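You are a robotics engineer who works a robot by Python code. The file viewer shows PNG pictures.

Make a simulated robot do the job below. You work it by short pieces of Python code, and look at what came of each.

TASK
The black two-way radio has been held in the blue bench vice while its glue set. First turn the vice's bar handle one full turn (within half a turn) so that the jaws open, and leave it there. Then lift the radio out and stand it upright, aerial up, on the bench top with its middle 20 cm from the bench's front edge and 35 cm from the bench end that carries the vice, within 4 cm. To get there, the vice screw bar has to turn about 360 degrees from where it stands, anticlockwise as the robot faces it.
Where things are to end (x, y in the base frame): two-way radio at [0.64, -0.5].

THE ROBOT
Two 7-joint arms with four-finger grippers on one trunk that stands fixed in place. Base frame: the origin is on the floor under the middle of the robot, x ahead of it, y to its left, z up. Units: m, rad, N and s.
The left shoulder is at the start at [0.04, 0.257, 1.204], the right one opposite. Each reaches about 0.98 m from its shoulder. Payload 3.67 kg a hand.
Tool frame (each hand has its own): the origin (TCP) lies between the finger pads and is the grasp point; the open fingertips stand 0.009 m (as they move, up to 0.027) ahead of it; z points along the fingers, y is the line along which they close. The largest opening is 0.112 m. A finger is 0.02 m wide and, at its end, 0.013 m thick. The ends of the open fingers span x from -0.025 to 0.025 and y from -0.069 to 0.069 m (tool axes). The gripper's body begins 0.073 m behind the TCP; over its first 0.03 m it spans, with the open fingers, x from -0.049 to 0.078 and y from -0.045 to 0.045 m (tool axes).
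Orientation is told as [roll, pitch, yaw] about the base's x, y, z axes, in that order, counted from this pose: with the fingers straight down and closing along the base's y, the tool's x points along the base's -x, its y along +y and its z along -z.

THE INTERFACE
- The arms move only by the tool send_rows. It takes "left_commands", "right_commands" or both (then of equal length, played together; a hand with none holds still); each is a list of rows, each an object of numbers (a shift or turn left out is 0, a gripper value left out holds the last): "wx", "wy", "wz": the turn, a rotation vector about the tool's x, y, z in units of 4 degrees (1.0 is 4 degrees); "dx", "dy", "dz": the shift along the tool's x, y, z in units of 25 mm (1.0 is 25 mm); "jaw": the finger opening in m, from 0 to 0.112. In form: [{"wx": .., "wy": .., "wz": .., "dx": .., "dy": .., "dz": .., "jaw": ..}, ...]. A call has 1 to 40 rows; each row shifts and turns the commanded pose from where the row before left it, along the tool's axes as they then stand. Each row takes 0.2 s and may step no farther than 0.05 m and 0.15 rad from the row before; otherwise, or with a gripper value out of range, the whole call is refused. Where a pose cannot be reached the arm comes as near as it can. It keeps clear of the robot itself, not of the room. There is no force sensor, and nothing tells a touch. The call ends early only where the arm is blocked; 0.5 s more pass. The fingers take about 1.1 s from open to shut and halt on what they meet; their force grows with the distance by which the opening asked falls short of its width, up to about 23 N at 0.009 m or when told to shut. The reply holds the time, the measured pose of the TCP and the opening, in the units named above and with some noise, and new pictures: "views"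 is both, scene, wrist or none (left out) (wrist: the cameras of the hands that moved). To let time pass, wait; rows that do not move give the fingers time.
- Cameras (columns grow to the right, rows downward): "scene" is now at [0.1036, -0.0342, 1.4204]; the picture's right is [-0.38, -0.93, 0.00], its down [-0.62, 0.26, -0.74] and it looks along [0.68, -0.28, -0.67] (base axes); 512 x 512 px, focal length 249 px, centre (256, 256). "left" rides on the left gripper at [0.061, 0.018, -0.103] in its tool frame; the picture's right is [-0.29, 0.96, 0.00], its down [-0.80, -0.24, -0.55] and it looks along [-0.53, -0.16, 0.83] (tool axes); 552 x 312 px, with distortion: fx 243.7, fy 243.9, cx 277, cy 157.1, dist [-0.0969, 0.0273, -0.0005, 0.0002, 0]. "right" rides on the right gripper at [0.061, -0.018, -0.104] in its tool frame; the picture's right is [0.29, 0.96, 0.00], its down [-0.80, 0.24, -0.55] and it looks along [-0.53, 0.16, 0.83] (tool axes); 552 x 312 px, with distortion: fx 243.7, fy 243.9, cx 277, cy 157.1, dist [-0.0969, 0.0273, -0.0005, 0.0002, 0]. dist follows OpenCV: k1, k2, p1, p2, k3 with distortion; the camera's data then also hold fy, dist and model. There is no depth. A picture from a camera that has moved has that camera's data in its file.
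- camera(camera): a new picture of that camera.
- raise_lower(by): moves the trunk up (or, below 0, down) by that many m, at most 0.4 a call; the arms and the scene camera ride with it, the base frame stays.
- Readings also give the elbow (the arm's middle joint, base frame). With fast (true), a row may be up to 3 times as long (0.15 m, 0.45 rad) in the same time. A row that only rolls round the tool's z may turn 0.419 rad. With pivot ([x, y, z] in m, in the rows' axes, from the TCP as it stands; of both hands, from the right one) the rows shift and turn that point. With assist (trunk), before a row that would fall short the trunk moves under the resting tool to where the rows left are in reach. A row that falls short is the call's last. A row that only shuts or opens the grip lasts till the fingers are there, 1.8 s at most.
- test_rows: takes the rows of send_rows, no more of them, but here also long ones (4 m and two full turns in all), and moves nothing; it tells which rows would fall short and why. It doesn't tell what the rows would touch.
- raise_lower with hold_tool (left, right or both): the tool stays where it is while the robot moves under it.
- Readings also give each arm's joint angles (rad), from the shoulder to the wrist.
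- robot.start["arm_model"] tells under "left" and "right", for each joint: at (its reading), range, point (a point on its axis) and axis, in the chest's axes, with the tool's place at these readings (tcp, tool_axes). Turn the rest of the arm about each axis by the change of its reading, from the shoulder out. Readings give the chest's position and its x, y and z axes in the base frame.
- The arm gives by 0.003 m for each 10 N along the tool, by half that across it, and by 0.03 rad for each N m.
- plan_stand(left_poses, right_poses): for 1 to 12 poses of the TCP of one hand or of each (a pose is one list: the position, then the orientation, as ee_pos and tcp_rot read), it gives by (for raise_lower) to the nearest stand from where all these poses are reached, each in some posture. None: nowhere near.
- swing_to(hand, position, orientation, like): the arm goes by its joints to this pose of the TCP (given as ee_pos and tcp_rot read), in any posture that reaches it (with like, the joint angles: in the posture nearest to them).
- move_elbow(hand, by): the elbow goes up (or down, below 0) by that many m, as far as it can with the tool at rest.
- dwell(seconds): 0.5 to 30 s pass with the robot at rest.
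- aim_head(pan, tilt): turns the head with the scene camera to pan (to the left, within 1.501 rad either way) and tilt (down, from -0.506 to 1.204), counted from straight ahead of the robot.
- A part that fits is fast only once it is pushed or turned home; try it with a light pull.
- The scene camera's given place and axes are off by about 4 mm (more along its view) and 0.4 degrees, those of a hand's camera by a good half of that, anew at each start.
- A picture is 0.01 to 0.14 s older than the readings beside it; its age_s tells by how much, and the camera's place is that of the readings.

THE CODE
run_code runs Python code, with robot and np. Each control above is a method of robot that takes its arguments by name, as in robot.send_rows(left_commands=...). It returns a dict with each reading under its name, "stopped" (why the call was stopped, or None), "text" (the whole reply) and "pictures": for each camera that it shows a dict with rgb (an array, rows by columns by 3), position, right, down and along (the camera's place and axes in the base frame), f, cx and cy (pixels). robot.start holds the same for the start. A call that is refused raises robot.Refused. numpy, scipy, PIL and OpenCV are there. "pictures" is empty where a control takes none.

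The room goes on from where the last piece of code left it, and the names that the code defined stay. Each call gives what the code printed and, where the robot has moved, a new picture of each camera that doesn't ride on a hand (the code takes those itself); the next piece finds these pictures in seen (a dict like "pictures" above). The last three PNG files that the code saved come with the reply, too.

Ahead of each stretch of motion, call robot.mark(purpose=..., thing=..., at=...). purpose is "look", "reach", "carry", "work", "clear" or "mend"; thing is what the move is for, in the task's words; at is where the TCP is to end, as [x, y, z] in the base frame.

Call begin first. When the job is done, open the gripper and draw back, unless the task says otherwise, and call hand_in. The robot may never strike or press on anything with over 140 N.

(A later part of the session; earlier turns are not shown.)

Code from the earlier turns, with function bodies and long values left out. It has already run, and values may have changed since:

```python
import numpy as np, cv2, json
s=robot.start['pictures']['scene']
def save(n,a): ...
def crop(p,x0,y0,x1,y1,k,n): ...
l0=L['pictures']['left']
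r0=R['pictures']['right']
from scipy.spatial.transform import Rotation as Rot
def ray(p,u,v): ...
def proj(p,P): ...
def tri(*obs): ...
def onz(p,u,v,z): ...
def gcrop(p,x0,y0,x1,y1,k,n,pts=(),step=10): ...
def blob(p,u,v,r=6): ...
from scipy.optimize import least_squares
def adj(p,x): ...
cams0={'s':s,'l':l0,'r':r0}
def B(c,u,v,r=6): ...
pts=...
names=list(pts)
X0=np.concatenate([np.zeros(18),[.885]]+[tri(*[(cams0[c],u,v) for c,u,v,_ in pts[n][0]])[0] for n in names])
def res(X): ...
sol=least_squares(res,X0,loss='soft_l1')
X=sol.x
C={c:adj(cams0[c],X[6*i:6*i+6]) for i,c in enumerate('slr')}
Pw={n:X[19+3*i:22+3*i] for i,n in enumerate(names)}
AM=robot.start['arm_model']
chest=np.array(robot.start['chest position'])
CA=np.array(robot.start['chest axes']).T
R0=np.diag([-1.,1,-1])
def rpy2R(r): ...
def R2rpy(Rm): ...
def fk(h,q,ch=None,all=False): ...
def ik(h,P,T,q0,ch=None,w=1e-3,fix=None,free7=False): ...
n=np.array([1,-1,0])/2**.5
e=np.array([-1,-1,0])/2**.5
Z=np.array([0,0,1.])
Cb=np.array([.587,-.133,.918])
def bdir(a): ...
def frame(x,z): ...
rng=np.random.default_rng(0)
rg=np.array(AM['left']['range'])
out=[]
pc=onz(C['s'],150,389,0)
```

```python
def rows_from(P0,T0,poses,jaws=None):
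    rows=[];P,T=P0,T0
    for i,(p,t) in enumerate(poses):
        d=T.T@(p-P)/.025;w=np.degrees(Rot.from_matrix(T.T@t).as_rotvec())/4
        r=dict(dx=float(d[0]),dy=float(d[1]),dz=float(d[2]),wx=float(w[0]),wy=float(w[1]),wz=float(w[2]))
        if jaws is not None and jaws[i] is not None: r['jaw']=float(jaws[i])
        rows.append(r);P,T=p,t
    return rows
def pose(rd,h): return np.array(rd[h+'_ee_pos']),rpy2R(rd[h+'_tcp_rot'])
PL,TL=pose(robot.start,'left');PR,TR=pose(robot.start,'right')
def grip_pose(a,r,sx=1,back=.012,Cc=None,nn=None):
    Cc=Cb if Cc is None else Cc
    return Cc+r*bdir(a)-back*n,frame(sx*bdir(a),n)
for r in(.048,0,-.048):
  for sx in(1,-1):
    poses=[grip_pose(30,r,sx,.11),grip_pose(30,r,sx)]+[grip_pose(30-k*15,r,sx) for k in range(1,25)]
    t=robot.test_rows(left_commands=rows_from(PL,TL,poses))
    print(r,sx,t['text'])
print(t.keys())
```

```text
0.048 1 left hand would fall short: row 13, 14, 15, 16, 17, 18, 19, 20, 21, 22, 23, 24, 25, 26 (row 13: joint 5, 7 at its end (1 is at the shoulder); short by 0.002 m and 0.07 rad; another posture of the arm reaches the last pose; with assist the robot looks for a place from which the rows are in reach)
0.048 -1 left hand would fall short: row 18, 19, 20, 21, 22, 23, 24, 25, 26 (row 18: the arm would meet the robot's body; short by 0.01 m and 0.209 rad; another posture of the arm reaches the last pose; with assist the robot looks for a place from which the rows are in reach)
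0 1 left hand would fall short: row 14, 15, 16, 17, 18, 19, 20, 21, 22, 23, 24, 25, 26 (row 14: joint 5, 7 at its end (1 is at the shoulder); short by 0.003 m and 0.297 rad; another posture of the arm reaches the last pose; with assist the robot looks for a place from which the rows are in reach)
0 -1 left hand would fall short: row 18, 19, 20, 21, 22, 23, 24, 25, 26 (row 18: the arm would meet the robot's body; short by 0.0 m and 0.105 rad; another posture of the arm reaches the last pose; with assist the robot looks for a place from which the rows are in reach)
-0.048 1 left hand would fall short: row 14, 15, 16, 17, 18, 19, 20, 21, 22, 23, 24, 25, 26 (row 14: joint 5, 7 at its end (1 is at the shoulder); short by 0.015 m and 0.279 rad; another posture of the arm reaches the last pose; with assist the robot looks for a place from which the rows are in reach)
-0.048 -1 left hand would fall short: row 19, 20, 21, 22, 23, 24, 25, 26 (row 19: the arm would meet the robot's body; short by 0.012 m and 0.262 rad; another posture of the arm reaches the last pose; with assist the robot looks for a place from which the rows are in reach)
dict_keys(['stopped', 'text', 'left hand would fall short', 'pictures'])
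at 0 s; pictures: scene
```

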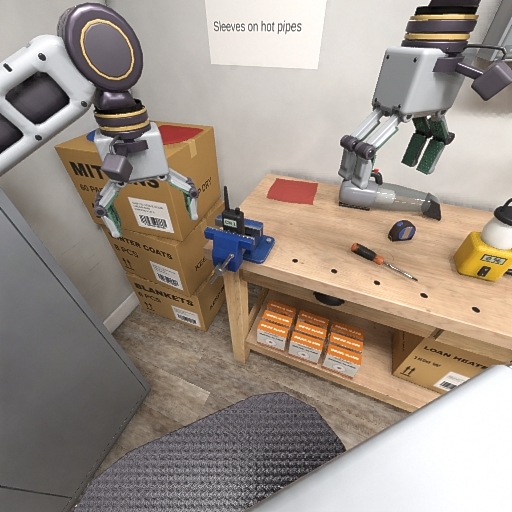

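```python
q0=np.array(robot.start['left_joint angles'])
Pp,Tp=grip_pose(30,.048,1,.10)
for j1 in(.9,.7,.5,.35,.2):
    q,er=ik('left',Pp,Tp,np.array([j1,.35,-1,2,-.5,-.3,-2.6]),fix=(0,j1));print(np.round(q,2),er,fk('left',q,all=True)[2][3])
qp,er=ik('left',Pp,Tp,np.array([.5,.35,-1,2,-.5,-.3,-2.6]),fix=(0,.45))
path=[]
for u in np.linspace(0,1,11):
    P,T,J=fk('left',q0+(qp-q0)*u,all=True);path.append((P,T));print(round(u,1),P,T[:,2],'cam',P+T@[.08,.02,-.1],'elb',J[3])
path[-1]=(Pp,Tp)
poses=path[1:]+[grip_pose(30,.048)]+[grip_pose(30-k*15,.048) for k in range(1,25)]
try: print(robot.test_rows(left_commands=rows_from(PL,TL,poses))['text'])
except Exception as ex: print(ex)
q=qp
for k in range(0,25):
    q,er=ik('left',*grip_pose(30-15*k,.048),q)
    if k%2==0: print(k*15,np.round(q,2),round(er,4),fk('left',q,all=True)[2][3])
```

```text
[ 0.9   0.72 -1.58  2.11 -0.82 -0.66 -1.9 ] 1.032377296316657e-05 [0.2631 0.4645 1.0267]
[ 0.7   0.71 -1.38  2.11 -0.78 -0.56 -2.06] 9.401948033999593e-06 [0.2299 0.4609 0.9881]
[ 0.5   0.66 -1.18  2.11 -0.69 -0.46 -2.28] 7.031312042184222e-06 [0.1923 0.4488 0.9505]
[ 0.35  0.6  -1.03  2.11 -0.56 -0.39 -2.52] 2.5893753172016026e-06 [0.1601 0.4323 0.9227]
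[ 0.2   0.51 -0.88  2.11 -0.32 -0.33 -2.88] 8.666415224805595e-06 [0.1231 0.4066 0.8958]
0.0 [ 0.5025 -0.0143  1.1781] [ 0.0016  0.0002 -1.    ] cam [0.4223 0.0057 1.278 ] elb [0.3838 0.3301 1.2323]
0.1 [ 0.5458 -0.0236  1.1284] [ 0.1535 -0.0867 -0.9844] cam [0.4609 0.027  1.2123] elb [0.3819 0.3421 1.1924]
0.2 [ 0.5844 -0.0288  1.0858] [ 0.3139 -0.1546 -0.9368] cam [0.5039 0.0473 1.153 ] elb [0.3751 0.354  1.1534]
0.3 [ 0.6157 -0.0312  1.051 ] [ 0.4695 -0.2089 -0.8579] cam [0.5476 0.0637 1.1072] elb [0.3635 0.3659 1.116 ]
0.4 [ 0.6371 -0.0323  1.0242] [ 0.6086 -0.2566 -0.7509] cam [0.5854 0.0729 1.0794] elb [0.3474 0.3776 1.0807]
0.5 [ 0.6469 -0.0338  1.0046] [ 0.7209 -0.3056 -0.6221] cam [0.6088 0.0718 1.0693] elb [0.3272 0.3891 1.0481]
0.6 [ 0.6436 -0.0373  0.991 ] [ 0.7989 -0.3623 -0.4802] cam [0.6104 0.0587 1.0715] elb [0.3033 0.4005 1.0188]
0.7 [ 0.6268 -0.0437  0.9817] [ 0.8374 -0.4314 -0.3359] cam [0.5857 0.0346 1.0764] elb [0.2763 0.4117 0.9931]
0.8 [ 0.5965 -0.0533  0.9746] [ 0.8341 -0.5139 -0.2006] cam [0.5357 0.0039 1.0738] elb [0.2466 0.4227 0.9715]
0.9 [ 0.5535 -0.0655  0.9678] [ 0.7896 -0.6077 -0.0854] cam [ 0.4664 -0.0266  1.0555] elb [0.215  0.4335 0.9541]
1.0 [ 0.4993 -0.0793  0.9596] [ 0.7071 -0.7071 -0.    ] cam [ 0.3881 -0.0491  1.0189] elb [0.1821 0.4441 0.9412]
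every row is in reach
0 [ 0.6   0.44 -1.17  1.86 -0.59 -0.42 -2.38] 0.0 [0.2366 0.3782 0.9378]
30 [ 0.5   0.41 -1.03  1.86 -0.38 -0.34 -2.13] 0.0 [0.2151 0.3724 0.9207]
60 [ 0.43  0.38 -0.91  1.82 -0.15 -0.26 -1.9 ] 0.0 [0.197  0.3644 0.9073]
90 [ 0.37  0.35 -0.83  1.77  0.09 -0.2  -1.68] 0.0 [0.1819 0.3547 0.8965]
120 [ 0.32  0.31 -0.79  1.72  0.33 -0.15 -1.46] 0.0 [0.1682 0.3434 0.8872]
150 [ 0.27  0.27 -0.76  1.68  0.58 -0.12 -1.24] 0.0 [0.1536 0.3294 0.8783]
180 [ 0.21  0.21 -0.73  1.66  0.8  -0.11 -1.03] 0.0 [0.1343 0.3095 0.8685]
210 [ 0.11  0.11 -0.66  1.66  0.99 -0.16 -0.83] 0.0 [0.1035 0.2752 0.8577]
240 [-0.02 -0.07 -0.53  1.69  1.03 -0.3  -0.56] 0.0 [0.059  0.2164 0.8543]
270 [-0.15 -0.28 -0.41  1.74  0.97 -0.46 -0.21] 0.0 [0.0194 0.1472 0.8696]
300 [-0.21 -0.4  -0.37  1.8   0.87 -0.56  0.29] 0.0 [0.0041 0.1089 0.886 ]
330 [-0.19 -0.4  -0.38  1.84  0.79 -0.59  0.92] 0.0 [0.0102 0.1088 0.8854]
360 [-0.15 -0.4  -0.36  1.86  0.75 -0.63  1.5 ] 0.0 [0.0227 0.1094 0.8842]
at 0 s; pictures: scene
```

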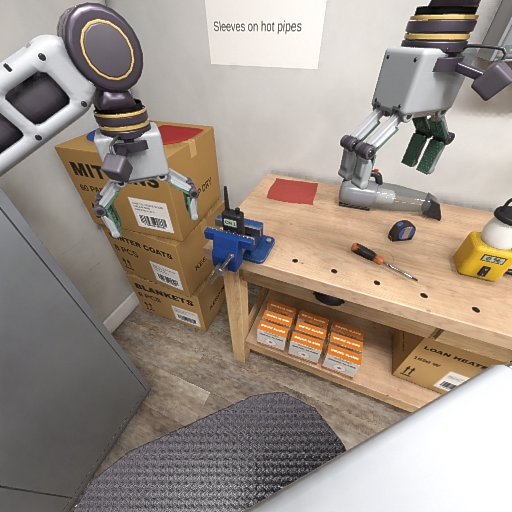

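```python
from scipy.spatial.transform import Slerp
def resample(keys,dp=.035,dr=.135,ease=True,minn=1):
    Ps=np.array([k[0] for k in keys]);Rs=Rot.from_matrix([k[1] for k in keys])
    seg=[max(np.linalg.norm(Ps[i+1]-Ps[i])/dp,(Rs[i].inv()*Rs[i+1]).magnitude()/dr,1e-6) for i in range(len(keys)-1)]
    c=np.r_[0,np.cumsum(seg)];N=max(int(np.ceil(c[-1]+(1 if ease else 0))),minn)
    w=np.ones(N)
    if ease and N>2: w[0]=w[-1]=.5
    ts=np.clip(np.cumsum(w)/w.sum()*c[-1],0,c[-1]);sl=Slerp(c,Rs)
    return [(np.array([np.interp(t,c,Ps[:,j]) for j in range(3)]),sl(t).as_matrix()) for t in ts]
keys=[(PL,TL)]
for u in np.linspace(0,1,11)[1:]:
    keys.append((PL+(Pp-PL)*u,fk('left',q0+(qp-q0)*u)[1]))
keys[-1]=(Pp,Tp)
app=resample(keys,dr=.145);print(len(app))
q=q0
for i,(P,T) in enumerate(app):
    q,er=ik('left',P,T,q)
    if i%3==0 or i==len(app)-1: print(i,P,np.round(q,2),round(er,4),fk('left',q,all=True)[2][3])
poses=app+[grip_pose(30,.048)]+[grip_pose(30-k*360/(39-len(app)),.048) for k in range(1,40-len(app))]
print(len(poses),robot.test_rows(left_commands=rows_from(PL,TL,poses))['text'])
print(np.degrees(Rot.from_matrix(TL.T@Tp).magnitude()))
```

```text
33
0 [ 0.5073 -0.0161  1.1713] [ 1.6   0.3  -1.16  1.62  1.6  -1.97  1.26] 0.0 [0.3834 0.3332 1.2289]
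3 [ 0.5064 -0.0238  1.1457] [ 1.56  0.39 -1.18  1.81  1.44 -1.8   0.95] 0.0 [0.3762 0.363  1.2114]
6 [ 0.5055 -0.0308  1.1219] [ 1.53  0.46 -1.24  1.98  1.27 -1.65  0.66] 0.0 [0.3678 0.3869 1.2019]
9 [ 0.5046 -0.0374  1.0998] [ 1.53  0.52 -1.35  2.11  1.06 -1.51  0.39] 0.0 [0.36   0.4049 1.1995]
12 [ 0.5038 -0.0437  1.0789] [ 1.56  0.56 -1.48  2.21  0.84 -1.4   0.14] 0.0 [0.3545 0.4165 1.2027]
15 [ 0.5031 -0.0496  1.0591] [ 1.6   0.58 -1.65  2.27  0.58 -1.31 -0.08] 0.0 [0.352  0.4213 1.2095]
18 [ 0.5024 -0.0553  1.04  ] [ 1.64  0.57 -1.82  2.3   0.32 -1.24 -0.28] 0.0 [0.3527 0.4193 1.2189]
21 [ 0.5017 -0.0608  1.0215] [ 1.7   0.53 -2.    2.29  0.06 -1.2  -0.47] 0.0 [0.3564 0.4102 1.231 ]
24 [ 0.501  -0.0662  1.0034] [ 1.75  0.47 -2.17  2.26 -0.18 -1.19 -0.65] 0.0 [0.3627 0.3931 1.2454]
27 [ 0.5003 -0.0715  0.9857] [ 1.8   0.38 -2.33  2.21 -0.39 -1.21 -0.83] 0.0 [0.3703 0.367  1.2602]
30 [ 0.4996 -0.0767  0.9683] [ 1.85  0.28 -2.47  2.15 -0.57 -1.25 -1.02] 0.0 [0.3771 0.3342 1.2733]
32 [ 0.4993 -0.0793  0.9596] [ 1.86  0.22 -2.54  2.11 -0.64 -1.27 -1.12] 0.0 [0.3794 0.3162 1.2795]
40 every row is in reach
129.08397074892588
at 0 s; pictures: scene
```

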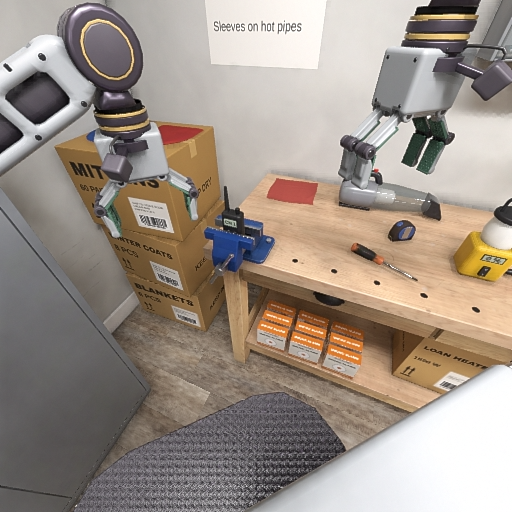

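```python
def seg(a,b,k=12): return np.linspace(np.array(a,float),np.array(b,float),k)
obst=np.vstack([seg(Pw['jl'],Pw['jr']),seg(Pw['up'],Pw['lo']),seg(Cb-.02*n,Cb+.1*n),seg(Pw['jl']-[0,0,.1],Pw['jl']),
   seg(Cb+.024*n-.035*e,Cb+.04*n-.035*e+[0,0,.075]),seg([.667,-.18,1],[.667,-.18,1.14]),seg(Pw['corner'],Pw['corner']+.3*e)])
hand=np.array([[x,y,z] for x in(-.025,.025) for y,z in((.069,.009),(-.069,.009),(.085,-.035),(-.085,-.035),(.056,.009),(-.056,.009))]+[[x,y,z] for x in(-.05,.09) for y in(-.045,.045) for z in(-.073,-.12)])
def clear(P,T): 
    H=P+hand@T.T;return np.linalg.norm(H[:,None]-obst[None],axis=2).min()
for back in(.10,.13,.16,.19):
  for up in(0,.03):
    P1,T1=grip_pose(30,.048,1,back);P1=P1+[0,0,up]
    for j1 in(.45,.25):
        q1,er=ik('left',P1,T1,np.array([.5,.35,-1,2,-.5,-.3,-2.6]),fix=(0,j1))
        c=[clear(*fk('left',q0+(q1-q0)*u)) for u in np.linspace(0,1,41)]
        print(back,up,np.round(q1,2),round(er,4),'clear',round(min(c),3),fk('left',q1,all=True)[2][3])
```

```text
0.1 0 [ 0.45  0.64 -1.13  2.11 -0.66 -0.44 -2.35] 0.0 clear 0.033 [0.1821 0.4441 0.9412]
0.1 0 [ 0.25  0.54 -0.93  2.11 -0.42 -0.35 -2.75] 0.0 clear 0.022 [0.1361 0.4164 0.9046]
0.1 0.03 [ 0.45  0.63 -1.08  2.16 -0.49 -0.46 -2.52] 0.0 clear 0.036 [0.1839 0.4421 0.9408]
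0.1 0.03 [ 0.25  0.52 -0.89  2.16 -0.24 -0.4  -2.92] 0.0 clear 0.028 [0.1379 0.4106 0.9022]
0.13 0 [ 0.45  0.74 -1.17  2.18 -0.74 -0.46 -2.25] 0.0 clear 0.056 [0.173  0.4709 0.9574]
0.13 0 [ 0.25  0.65 -0.97  2.18 -0.56 -0.37 -2.56] 0.0 clear 0.048 [0.1305 0.449  0.9225]
0.13 0.03 [ 0.45  0.73 -1.12  2.24 -0.57 -0.48 -2.4 ] 0.0 clear 0.059 [0.1746 0.4702 0.9576]
0.13 0.03 [ 0.25  0.64 -0.93  2.24 -0.37 -0.41 -2.74] 0.0 clear 0.047 [0.1322 0.4451 0.9205]
0.16 0 [ 0.45  0.83 -1.21  2.25 -0.83 -0.49 -2.14] 0.0 clear 0.076 [0.1628 0.496  0.9758]
0.16 0 [ 0.25  0.76 -1.01  2.25 -0.7  -0.39 -2.38] 0.0 clear 0.073 [0.124  0.4794 0.9436]
0.16 0.03 [ 0.45  0.83 -1.15  2.31 -0.67 -0.5  -2.29] 0.0 clear 0.083 [0.1641 0.4966 0.977 ]
0.16 0.03 [ 0.25  0.75 -0.96  2.31 -0.51 -0.42 -2.56] 0.0 clear 0.074 [0.1256 0.4775 0.9426]
0.19 0 [ 0.45  0.93 -1.25  2.32 -0.93 -0.51 -2.03] 0.0 clear 0.095 [0.1515 0.5192 0.9963]
0.19 0 [ 0.25  0.87 -1.05  2.32 -0.85 -0.42 -2.21] 0.0 clear 0.092 [0.1166 0.5073 0.9678]
0.19 0.03 [ 0.45  0.93 -1.19  2.38 -0.77 -0.52 -2.17] 0.0 clear 0.106 [0.1521 0.5211 0.9991]
0.19 0.03 [ 0.25  0.87 -1.    2.38 -0.66 -0.44 -2.37] 0.0 clear 0.093 [0.118  0.5074 0.9684]
at 0 s; pictures: none, as the robot has not moved
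```

```python
P1,T1=grip_pose(30,.048,1,.16)
q1,er=ik('left',P1,T1,np.array([.35,.8,-1.1,2.25,-.75,-.44,-2.26]),fix=(0,.33))
robot.mark(purpose='reach',thing="vice's bar handle",at=[float(x) for x in grip_pose(30,.048)[0]])
rd=robot.swing_to(hand='left',position=[float(x) for x in P1],orientation=[float(x) for x in R2rpy(T1)],like=[float(x) for x in q1])
print(rd['text']);print(P1,R2rpy(T1),q1)
l1=robot.camera(camera='left')['pictures']['left']
gcrop(l1,0,0,552,312,2,'l.png',pts=[Pw['up'],Pw['lo'],Pw['hub'],Pw['jl'],Pw['jr']],step=40)
```

```text
t: 8.8
left_ee_pos: [0.4567, -0.0371, 0.9597]
left_tcp_rot: [-1.562, 1.052, 0.791]
left_finger_gap: 0.1119
left_joint angles: [0.347, 0.808, -1.11, 2.271, -0.77, -0.447, -2.253]
left_elbow: [0.1435, 0.4937, 0.9612]
right_ee_pos: [0.3643, -0.355, 1.261]
right_tcp_rot: [0.0, 0.003, 0.0]
right_finger_gap: 0.1119
right_joint angles: [0.197, 2.04, 0.379, 2.082, 2.279, -1.794, 0.641]
right_elbow: [0.0345, -0.5664, 1.3771]
trunk travel left (down, up): [-0.325, 0.189]
chest position: [0.003, -0.0016, 1.2037]
chest axes: [[1.0, 0.0, -0.0027], [0.0, 1.0, 0.001], [0.0027, -0.001, 1.0]]
head pan, tilt: [-0.387, 0.735]
[ 0.4569 -0.0368  0.9596] [-1.5708  1.0472  0.7854] [ 0.33    0.7935 -1.0908  2.2549 -0.7685 -0.4287 -2.2681]
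at 9 s; pictures: scene, l.png
```

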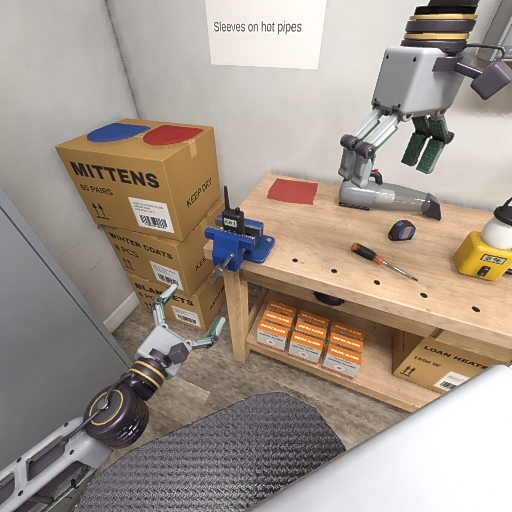

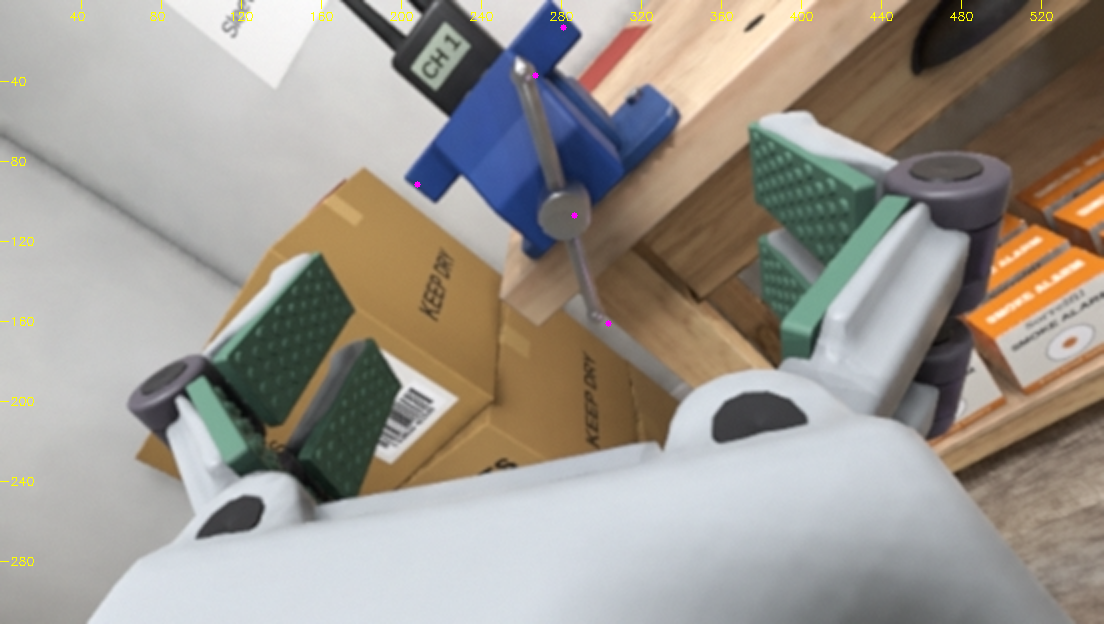

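```python
s1=seen['scene'];rd1=rd
print({k:v for k,v in l1.items() if k!='rgb'});print({k:v for k,v in s1.items() if k!='rgb'})
gcrop(l1,190,0,350,90,7,'l.png')
gcrop(l1,240,70,340,180,9,'r.png')
gcrop(s1,150,230,290,370,7,'a.png')
print(blob(l1,377,11,8)[1:])
```

```text
{'position': array([0.3499, 0.0051, 1.0024]), 'right': array([-0.4869, -0.4859, -0.7259]), 'down': array([ 0.0337,  0.82  , -0.5715]), 'along': array([ 0.8728, -0.3026, -0.3828]), 'f': 243.7, 'cx': 277.0, 'cy': 157.1, 'fy': 243.9, 'dist': array([-0.0969,  0.0273, -0.0005,  0.0002,  0.    ]), 'model': 'radial', 'age_s': 0.113}
{'position': array([ 0.1021, -0.0333,  1.4197]), 'right': array([-0.3784, -0.9256,  0.0001]), 'down': array([-0.623 ,  0.2546, -0.7396]), 'along': array([ 0.6846, -0.28  , -0.673 ]), 'f': 249.2, 'cx': 256.0, 'cy': 256.0, 'age_s': 0.122}
(np.float64(376.6504504504504), np.float64(11.114485914485913))
at 9 s; pictures: l.png, r.png, a.png
```

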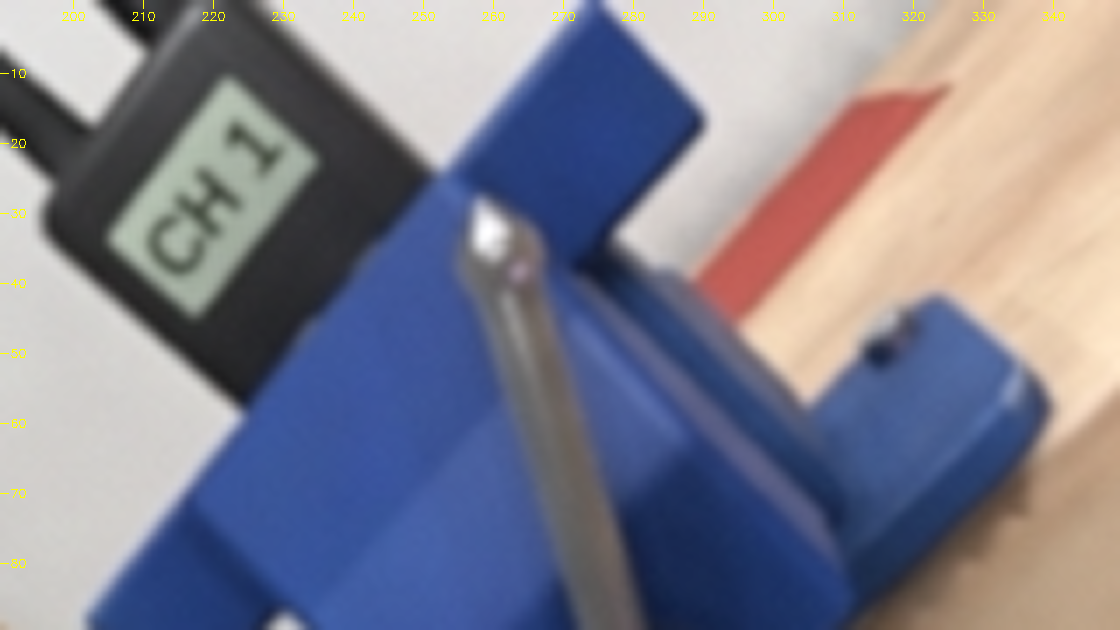

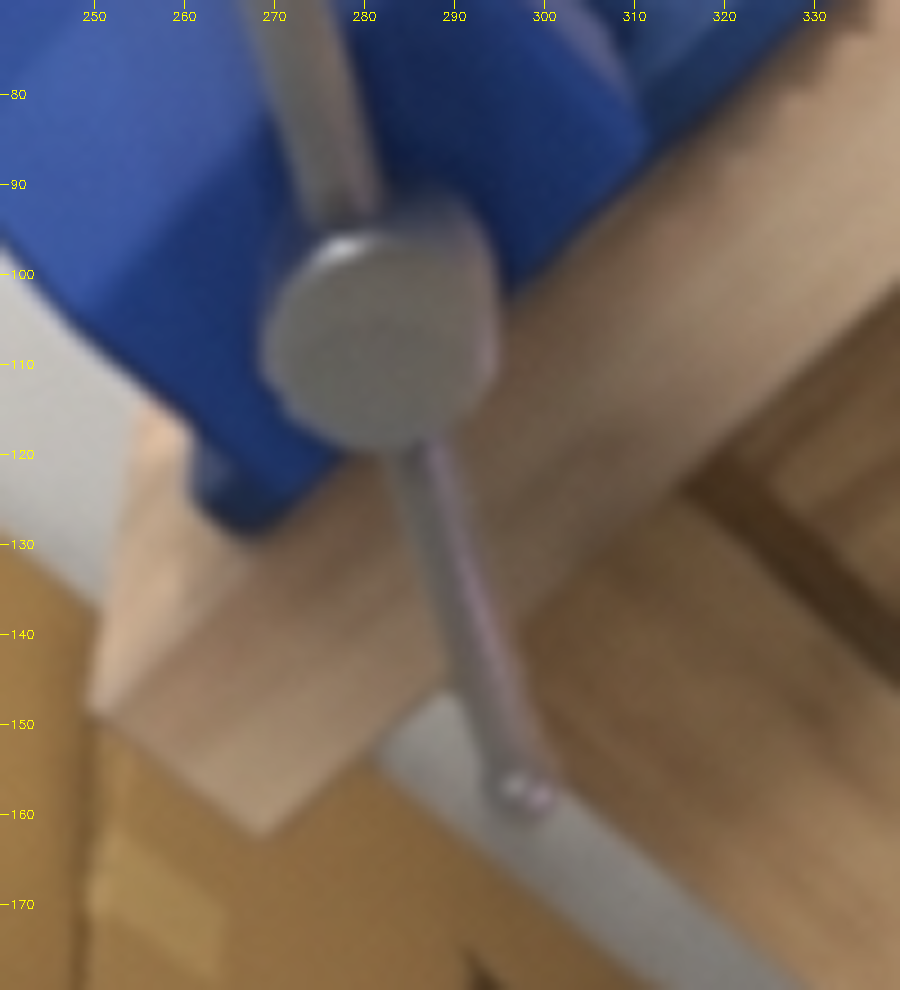

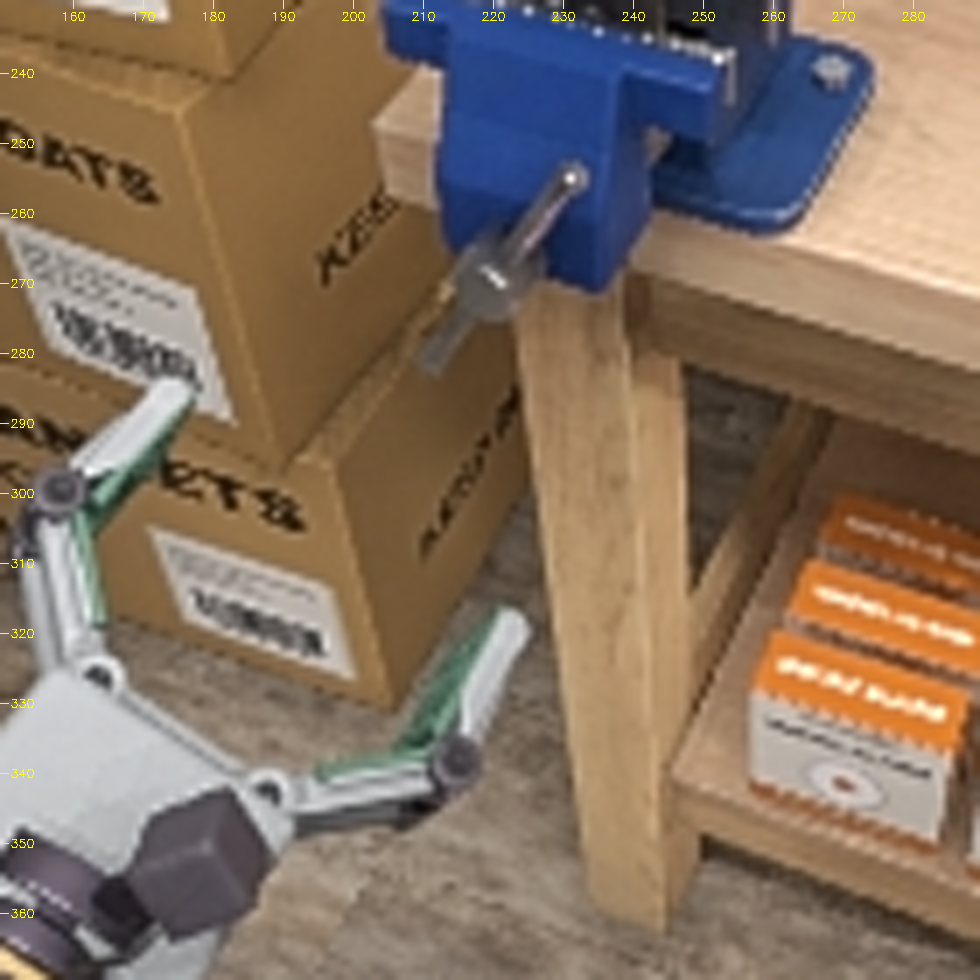

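```python
cams0['l1']=l1
toolT={'l':TL,'r':TR,'l1':pose(rd1,'left')[1]}
mount={'s':0,'l':1,'r':2,'l1':1}
for k,o in {'up':(260.7,35.2,.6),'lo':(297.5,157,.6),'hub':(281.5,107.3,.6),'corner':(249.7,148.5,.8),'h1':(376.65,11.1,.5),'bolt':(316.3,46.5,1.2),'g1':(535.3,170.5,.7),'jl':(201.7,89,1.2),'jr':(274,-1,1.5)}.items():
    pts[k][0].append(('l1',)+o)
pts['up'][0][:]=[o for o in pts['up'][0] if o[0]!='r']
def camset(X,ex):
    C={}
    for i,c in enumerate(cams0):
        m=X[6*mount[c]:6*mount[c]+6];T=toolT.get(c,np.eye(3))
        C[c]=adj(cams0[c],np.r_[T@m[:3],T@m[3:]]+ex[i])
    return C
def bundle(extra=None):
    global C,Pw,names,XB
    names=list(pts);nc=len(cams0);npt=len(names)
    X0=np.concatenate([np.zeros(18),[.875]]+[tri(*[(cams0[c],u,v) for c,u,v,_ in pts[n][0]])[0] for n in names]+[np.zeros(6*nc)])
    def res(X):
        ex=X[19+3*npt:].reshape(nc,6);C=camset(X,ex);r=[]
        r+=list(X[:3]/.005)+list(X[3:6]/.007)
        for i in(1,2): r+=list(X[6*i:6*i+3]/.0025)+list(X[6*i+3:6*i+6]/.004)
        r+=list((ex/np.r_[[.0007]*3,[.0015]*3]).ravel())
        W={}
        for i,nm in enumerate(names):
            P=W[nm]=X[19+3*i:22+3*i]
            for c,u,v,sg in pts[nm][0]: r+=list((proj(C[c],P)-[u,v])/sg)
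            z=pts[nm][1]
            if z is not None: r.append((P[2]-(X[18] if z=='b' else z))/.001)
        if extra: r+=list(extra(W,C))
        return np.array(r)
    sol=least_squares(res,X0,loss='soft_l1',x_scale=.003);X=XB=sol.x
    print(X[:18].reshape(3,6),X[18],sol.cost)
    C=camset(X,X[19+3*npt:].reshape(nc,6));Pw={nm:X[19+3*i:22+3*i] for i,nm in enumerate(names)}
    for nm in names: print(nm,Pw[nm],[(c,*np.round(proj(C[c],Pw[nm])-[u,v],1).tolist()) for c,u,v,_ in pts[nm][0]])
bundle()
def bn(P): return np.array([P@e,P@n,P[2]])
for k in('up','lo','hub','jl','jr','corner','h1','h2','h3','knob','rtfr'): print(k,bn(Pw[k]))
print('mid',bn((Pw['up']+Pw['lo'])/2),np.linalg.norm(Pw['up']-Pw['lo']))
P,T=pose(rd1,'left');cs=adj(s1,XB[:6])
for sy in(1,-1): print(proj(cs,P+T@[.02,sy*.0625,.005]),proj(s1,P+T@[.02,sy*.0625,.005]))
```

```text
[[ 0.0044 -0.0014 -0.008  -0.0018  0.0057 -0.0095]
 [-0.0046  0.0042 -0.0014 -0.0005  0.0004  0.0036]
 [ 0.0014  0.0004 -0.0017  0.0017  0.0001 -0.001 ]] 0.8737140942746489 149.38520901802647
plank [ 0.6434 -0.0011 -0.    ] [('s', 0.1, 0.2), ('l', -0.3, 0.2), ('r', 0.3, 0.3)]
boxc [ 1.0017 -0.0706  0.    ] [('s', 0.0, 0.3), ('l', -0.0, 0.3)]
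leg [ 0.7198 -0.2245  0.    ] [('s', -0.3, -0.3), ('l', 1.1, -0.3), ('r', -1.5, -1.0)]
g1 [ 0.6322 -0.3329  0.3072] [('s', 0.2, -0.0), ('l', -0.5, -0.2), ('l1', -60.9, 33.0)]
g2 [ 0.5214 -0.4474  0.3019] [('s', 0.1, -0.1), ('l', 0.1, -0.0)]
g3 [ 0.4069 -0.5647  0.2976] [('s', 0.0, -0.0), ('l', 0.0, -0.0)]
lb1 [ 1.0008 -0.0458  0.0669] [('s', 0.4, -0.2), ('l', 0.3, -0.2)]
lb2 [ 1.0215 -0.011   0.409 ] [('s', 0.2, -0.1), ('l', 0.2, -0.1)]
red [ 0.7545 -0.7866  1.0264] [('s', -0.1, -0.2), ('r', -0.0, -0.1)]
kn1 [ 0.7591 -0.453   0.8737] [('s', 0.1, 0.1), ('r', 0.0, 0.1)]
kn2 [ 0.5637 -0.384   0.8735] [('s', 0.1, 0.4), ('r', 0.2, 0.2), ('l', -0.2, 0.2)]
h1 [ 0.582  -0.3684  0.8735] [('s', -0.1, 0.0), ('r', -0.0, 0.0), ('l', 0.0, 0.0), ('l1', 0.1, -0.3)]
h2 [ 0.4964 -0.4539  0.8739] [('s', -0.0, 0.1), ('r', -0.0, 0.0), ('l', -0.0, 0.0)]
h3 [ 0.4107 -0.5397  0.8739] [('s', -0.1, 0.0), ('r', -0.1, -0.0)]
bolt [ 0.6831 -0.3239  0.8937] [('s', 0.1, 0.4), ('r', -0.0, 0.3), ('l1', -0.0, -0.1)]
up [ 0.5619 -0.1607  0.9864] [('s', 0.2, -0.4), ('l', -0.1, -0.2), ('l1', -0.1, 0.1)]
lo [ 0.6157 -0.105   0.8538] [('s', -0.1, -0.4), ('l', -0.3, -0.1), ('l1', 0.0, 0.2)]
hub [ 0.5779 -0.124   0.9215] [('s', -0.3, 0.5), ('l', 0.7, 0.2), ('l1', 0.2, -0.4)]
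jl [ 0.6746 -0.1186  0.9986] [('s', -0.0, -1.0), ('l', 0.1, -0.2), ('r', 0.1, -0.0), ('l1', 0.4, -0.0)]
jr [ 0.5833 -0.2268  0.9988] [('s', 1.4, -1.7), ('r', 0.4, -0.5), ('l1', -0.5, 1.1)]
corner [ 0.7525 -0.1163  0.8739] [('s', -0.2, 0.5), ('l', 0.1, 0.3), ('l1', 0.3, -0.1)]
knob [ 0.6417 -0.2084  1.0657] [('s', 0.1, 0.2), ('r', 0.0, 0.2)]
rtfr [ 0.6219 -0.2077  1.0533] [('s', -0.3, -0.7), ('r', -0.0, -0.5)]
up [-0.2837  0.5109  0.9864]
lo [-0.3611  0.5096  0.8538]
hub [-0.321   0.4963  0.9215]
jl [-0.3932  0.5609  0.9986]
jr [-0.2521  0.5728  0.9988]
corner [-0.4498  0.6143  0.8739]
h1 [-0.151   0.6721  0.8735]
h2 [-0.03    0.672   0.8739]
h3 [0.0912 0.672  0.8739]
knob [-0.3064  0.6011  1.0657]
rtfr [-0.2929  0.5867  1.0533]
mid [-0.3224  0.5103  0.9201] 0.15355814599284157
[221.7998 319.4396] [224.2978 320.707 ]
[173.7402 285.8417] [177.3463 287.4257]
at 9 s; pictures: none, as the robot has not moved
```

```python
pts['g1'][0][:]=[o for o in pts['g1'][0] if o[0]!='l1'];pts['g2'][0].append(('l1',535.3,170.5,.7));pts.pop('jr')
pts['fbr']=([('s',234,271.5,1),('l',198,119.5,1),('l1',311,86,1.5)],None)
pts['fk']=([('l',236.3,137,1),('l1',249,104,1.5)],None)
pts['d1']=([('s',223.8,218,.6),('l1',205,33.7,.6)],None)
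pts['d2']=([('s',235.5,220.3,.6),('l1',222,10,.6),('r',313.7,212,1.5)],None)
pts['d3']=([('s',236,227.3,.6),('l1',235,22.5,.6)],None)
bundle()
for k in('up','lo','hub','fbr','fk','jl','d1','d2','d3','knob','rtfr'): print(k,bn(Pw[k]))
print('mid',bn((Pw['up']+Pw['lo'])/2))
ims=[robot.camera(camera='right')['pictures']['right'] for i in range(8)]
av=np.mean([p['rgb'].astype(float) for p in ims],0)
ra=dict(ims[0]);ra['rgb']=(255*(av/255)**.55).astype(np.uint8)
gcrop(ra,265,160,345,255,11,'r.png')
ims=[robot.camera(camera='scene')['pictures']['scene'] for i in range(8)]
av=np.mean([p['rgb'].astype(float) for p in ims],0)
sa=dict(ims[0]);sa['rgb']=(255*(av/255)**.55).astype(np.uint8)
gcrop(sa,200,180,280,275,11,'a.png')
```

```text
[[ 0.0046 -0.0022 -0.008  -0.0009  0.0058 -0.0079]
 [-0.0032  0.0032 -0.0014 -0.0017 -0.0011  0.0007]
 [ 0.001   0.001  -0.0019  0.0008  0.0003 -0.0011]] 0.8746847928479173 19.928568388307045
plank [ 0.6436  0.0006 -0.    ] [('s', 0.0, 0.2), ('l', -0.3, 0.1), ('r', 0.2, 0.3)]
boxc [ 1.0024 -0.0684  0.    ] [('s', -0.1, 0.2), ('l', -0.1, 0.2)]
leg [ 0.7204 -0.223   0.    ] [('s', -0.3, -0.4), ('l', 1.0, -0.4), ('r', -1.6, -0.9)]
g1 [ 0.6356 -0.3323  0.3014] [('s', 0.0, -0.0), ('l', 0.0, -0.0)]
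g2 [ 0.5229 -0.4481  0.2972] [('s', 0.1, 0.1), ('l', 0.2, -0.1), ('l1', -0.2, -0.3)]
g3 [ 0.4084 -0.5651  0.295 ] [('s', 0.0, -0.0), ('l', 0.0, -0.0)]
lb1 [ 1.0044 -0.0438  0.0613] [('s', 0.4, -0.2), ('l', 0.3, -0.1)]
lb2 [ 1.024  -0.0092  0.4061] [('s', 0.2, -0.1), ('l', 0.2, -0.1)]
red [ 0.7562 -0.7867  1.0252] [('s', -0.1, -0.2), ('r', -0.0, -0.1)]
kn1 [ 0.7585 -0.4516  0.8746] [('s', 0.1, 0.0), ('r', 0.0, 0.1)]
kn2 [ 0.5635 -0.3828  0.8745] [('s', 0.1, 0.3), ('r', 0.2, 0.2), ('l', -0.2, 0.2)]
h1 [ 0.5815 -0.3672  0.8748] [('s', -0.1, -0.1), ('r', 0.0, -0.1), ('l', -0.1, 0.0), ('l1', 0.1, 0.1)]
h2 [ 0.4965 -0.4526  0.8747] [('s', -0.1, 0.1), ('r', -0.0, 0.0), ('l', -0.0, 0.0)]
h3 [ 0.4108 -0.5382  0.8748] [('s', -0.1, 0.0), ('r', -0.0, -0.0)]
bolt [ 0.6823 -0.3228  0.8949] [('s', 0.2, 0.3), ('r', 0.0, 0.2), ('l1', -0.2, -0.0)]
up [ 0.5609 -0.16    0.9876] [('s', 0.2, -0.5), ('l', 0.2, -0.2), ('l1', 0.0, -0.0)]
lo [ 0.6146 -0.1047  0.8551] [('s', -0.0, -0.4), ('l', -0.3, -0.1), ('l1', -0.0, 0.2)]
hub [ 0.5769 -0.1235  0.9229] [('s', -0.3, 0.4), ('l', 0.8, 0.2), ('l1', 0.2, -0.4)]
jl [ 0.6736 -0.1182  0.9995] [('s', 0.0, -1.0), ('l', 0.2, -0.1), ('r', 0.1, -0.3), ('l1', 0.4, -0.2)]
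corner [ 0.7513 -0.1158  0.8748] [('s', -0.1, 0.5), ('l', 0.1, 0.2), ('l1', 0.1, -0.1)]
knob [ 0.6413 -0.2077  1.0663] [('s', 0.1, 0.1), ('r', 0.0, 0.1)]
rtfr [ 0.6215 -0.207   1.0541] [('s', -0.4, -0.8), ('r', -0.0, -0.6)]
fbr [ 0.5768 -0.1705  0.9065] [('s', 1.0, 0.1), ('l', 0.1, -0.1), ('l1', -0.6, 0.2)]
fk [ 0.6066 -0.111   0.9477] [('l', -2.5, -0.0), ('l1', -1.0, 2.8)]
d1 [ 0.6521 -0.1719  1.0387] [('s', -0.4, -0.1), ('l1', 0.1, -0.1)]
d2 [ 0.6275 -0.1982  1.0392] [('s', 0.4, 0.2), ('l1', 0.0, 0.1), ('r', 0.9, 6.9)]
d3 [ 0.6262 -0.1971  1.0184] [('s', 0.1, 0.0), ('l1', -0.0, 0.0)]
up [-0.2835  0.5098  0.9876]
lo [-0.3605  0.5086  0.8551]
hub [-0.3206  0.4952  0.9229]
fbr [-0.2873  0.5285  0.9065]
fk [-0.3505  0.5074  0.9477]
jl [-0.3927  0.5599  0.9995]
d1 [-0.3396  0.5827  1.0387]
d2 [-0.3035  0.5839  1.0392]
d3 [-0.3035  0.5822  1.0184]
knob [-0.3067  0.6004  1.0663]
rtfr [-0.2931  0.5859  1.0541]
mid [-0.322   0.5092  0.9213]
at 9 s; pictures: r.png, a.png
```

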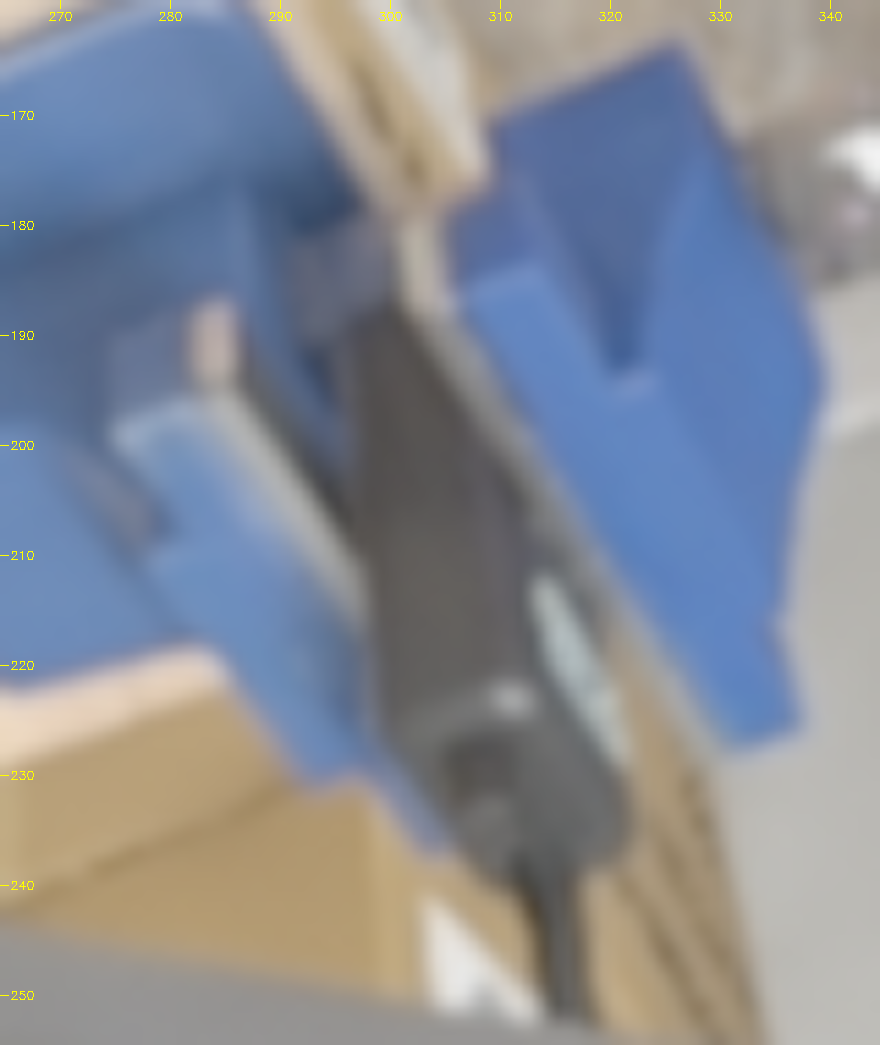

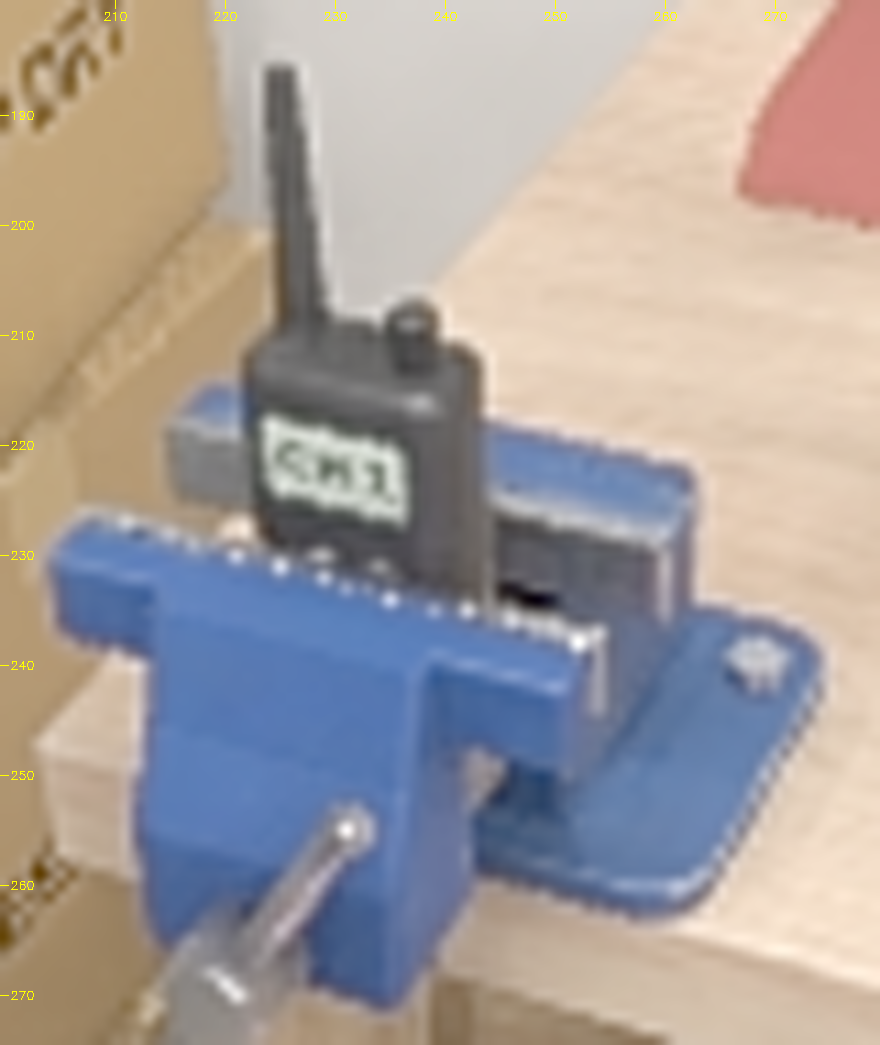

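```python
def onplane(p,u,v,N,c):
    o,d=ray(p,u,v);return o+d*(c-o@N)/(d@N)
cr=C['r']
for uv in((298.5,187.3),(296,190),(299,226),(310.5,222)): print('radio side',uv,bn(onplane(cr,*uv,e,-.292)))
for ee in(-.297,-.302):
  for uv in((291,182),(293,190.5),(299.5,178),(297,188.5)): print('slide',ee,uv,bn(onplane(cr,*uv,e,ee)))
for uv in((326,163.3),(329,177),(322,194),(309,170.5)): print('jaw side',uv,bn(onplane(cr,*uv,e,-.287)))
for uv in((236.3,137),(231,155),(222,182)): print('jaw left side',uv,bn(onplane(C['l'],*uv,e,-.357)))
print('hub base',bn(onplane(C['l'],218,134.5,Z,.9213+.0145)))
print('aerial tip',bn(onplane(C['s'],225,185.5,n,.6005)), 'base',bn(onplane(C['s'],226.7,209.5,n,.6005)))
print('jaw top',bn(onplane(C['s'],260,228.5,n,.618)),bn(onplane(C['s'],214.5,218,n,.618)))
```

```text
radio side (298.5, 187.3) [-0.292   0.6056  0.9445]
radio side (296, 190) [-0.292   0.6123  0.9501]
radio side (299, 226) [-0.292   0.6133  1.0536]
radio side (310.5, 222) [-0.292   0.5893  1.0537]
slide -0.297 (291, 182) [-0.297   0.6252  0.909 ]
slide -0.297 (293, 190.5) [-0.297   0.6218  0.9417]
slide -0.297 (299.5, 178) [-0.297   0.6023  0.9072]
slide -0.297 (297, 188.5) [-0.297   0.6115  0.9404]
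slide -0.302 (291, 182) [-0.302   0.6273  0.9024]
slide -0.302 (293, 190.5) [-0.302   0.6239  0.9356]
slide -0.302 (299.5, 178) [-0.302   0.6041  0.9006]
slide -0.302 (297, 188.5) [-0.302   0.6134  0.9342]
jaw side (326, 163.3) [-0.287   0.53    0.9073]
jaw side (329, 177) [-0.287  0.532  0.957]
jaw side (322, 194) [-0.287   0.555   0.9985]
jaw side (309, 170.5) [-0.287   0.573   0.9076]
jaw left side (236.3, 137) [-0.357   0.5239  0.916 ]
jaw left side (231, 155) [-0.357   0.5261  0.9691]
jaw left side (222, 182) [-0.357   0.5379  1.021 ]
hub base [-0.3272  0.5221  0.9358]
aerial tip [-0.3365  0.6005  1.1236] base [-0.3377  0.6005  1.0547]
jaw top [-0.2489  0.618   1.0056] [-0.3908  0.618   1.0032]
at 9 s; pictures: none, as the robot has not moved
```

```python
def W(a): return a[0]*e+a[1]*n+a[2]*Z
Cb=W([-.3215,.5092,.9218]);A0=30.2;RG=.046
P,T=pose(rd,'left')
poses=[grip_pose(A0,RG,1,.014)]+[grip_pose(A0-k*10,RG,1,.014+.005*k/36) for k in range(1,37)]
print(robot.test_rows(left_commands=rows_from(P,T,poses))['text'])
ps=resample([(P,T),grip_pose(A0,RG,1,.06)],dp=.022)
rd=robot.send_rows(left_commands=rows_from(P,T,ps,[.05]*len(ps)),views='wrist')
print(len(ps),rd['text'])
l2=robot.camera(camera='left')['pictures']['left'];rd2=rd
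def cal(p,rd,h):
    m=XB[6:12] if h=='left' else XB[12:18];T=pose(rd,h)[1]
    return adj(p,np.r_[T@m[:3],T@m[3:]])
c2=cal(l2,rd,'left')
gcrop(c2,170,0,400,260,4,'l.png',pts=[Pw['up'],Pw['lo'],Pw['hub']],step=20)
print([proj(c2,Pw[k]) for k in('up','lo','hub')],bn(pose(rd,'left')[0]),bn(ps[-1][0]))
```

```text
every row is in reach
6 t: 10.4
left_ee_pos: [0.5297, -0.1064, 0.9625]
left_tcp_rot: [-1.571, 1.037, 0.786]
left_finger_gap: 0.0496
left_joint angles: [0.562, 0.571, -1.19, 2.019, -0.632, -0.461, -2.335]
left_elbow: [0.2132, 0.4199, 0.9453]
right_ee_pos: [0.3644, -0.3552, 1.2609]
right_tcp_rot: [0.0, 0.003, 0.0]
right_finger_gap: 0.1119
right_joint angles: [0.197, 2.04, 0.379, 2.084, 2.279, -1.794, 0.641]
right_elbow: [0.0345, -0.5664, 1.3771]
left joints allow a turn about the tool's z of: [1.92, -3.316]
trunk travel left (down, up): [-0.325, 0.189]
chest position: [0.0025, -0.0023, 1.2021]
chest axes: [[1.0, 0.0001, -0.0033], [-0.0001, 1.0, 0.0015], [0.0033, -0.0015, 1.0]]
head pan, tilt: [-0.387, 0.735]
[array([254.2455,  54.584 ]), array([307.8402, 213.7116]), array([286.9753, 157.4977])] [-0.2993  0.4498  0.9625] [-0.2984  0.4492  0.9616]
at 10 s; pictures: scene, l.png
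```

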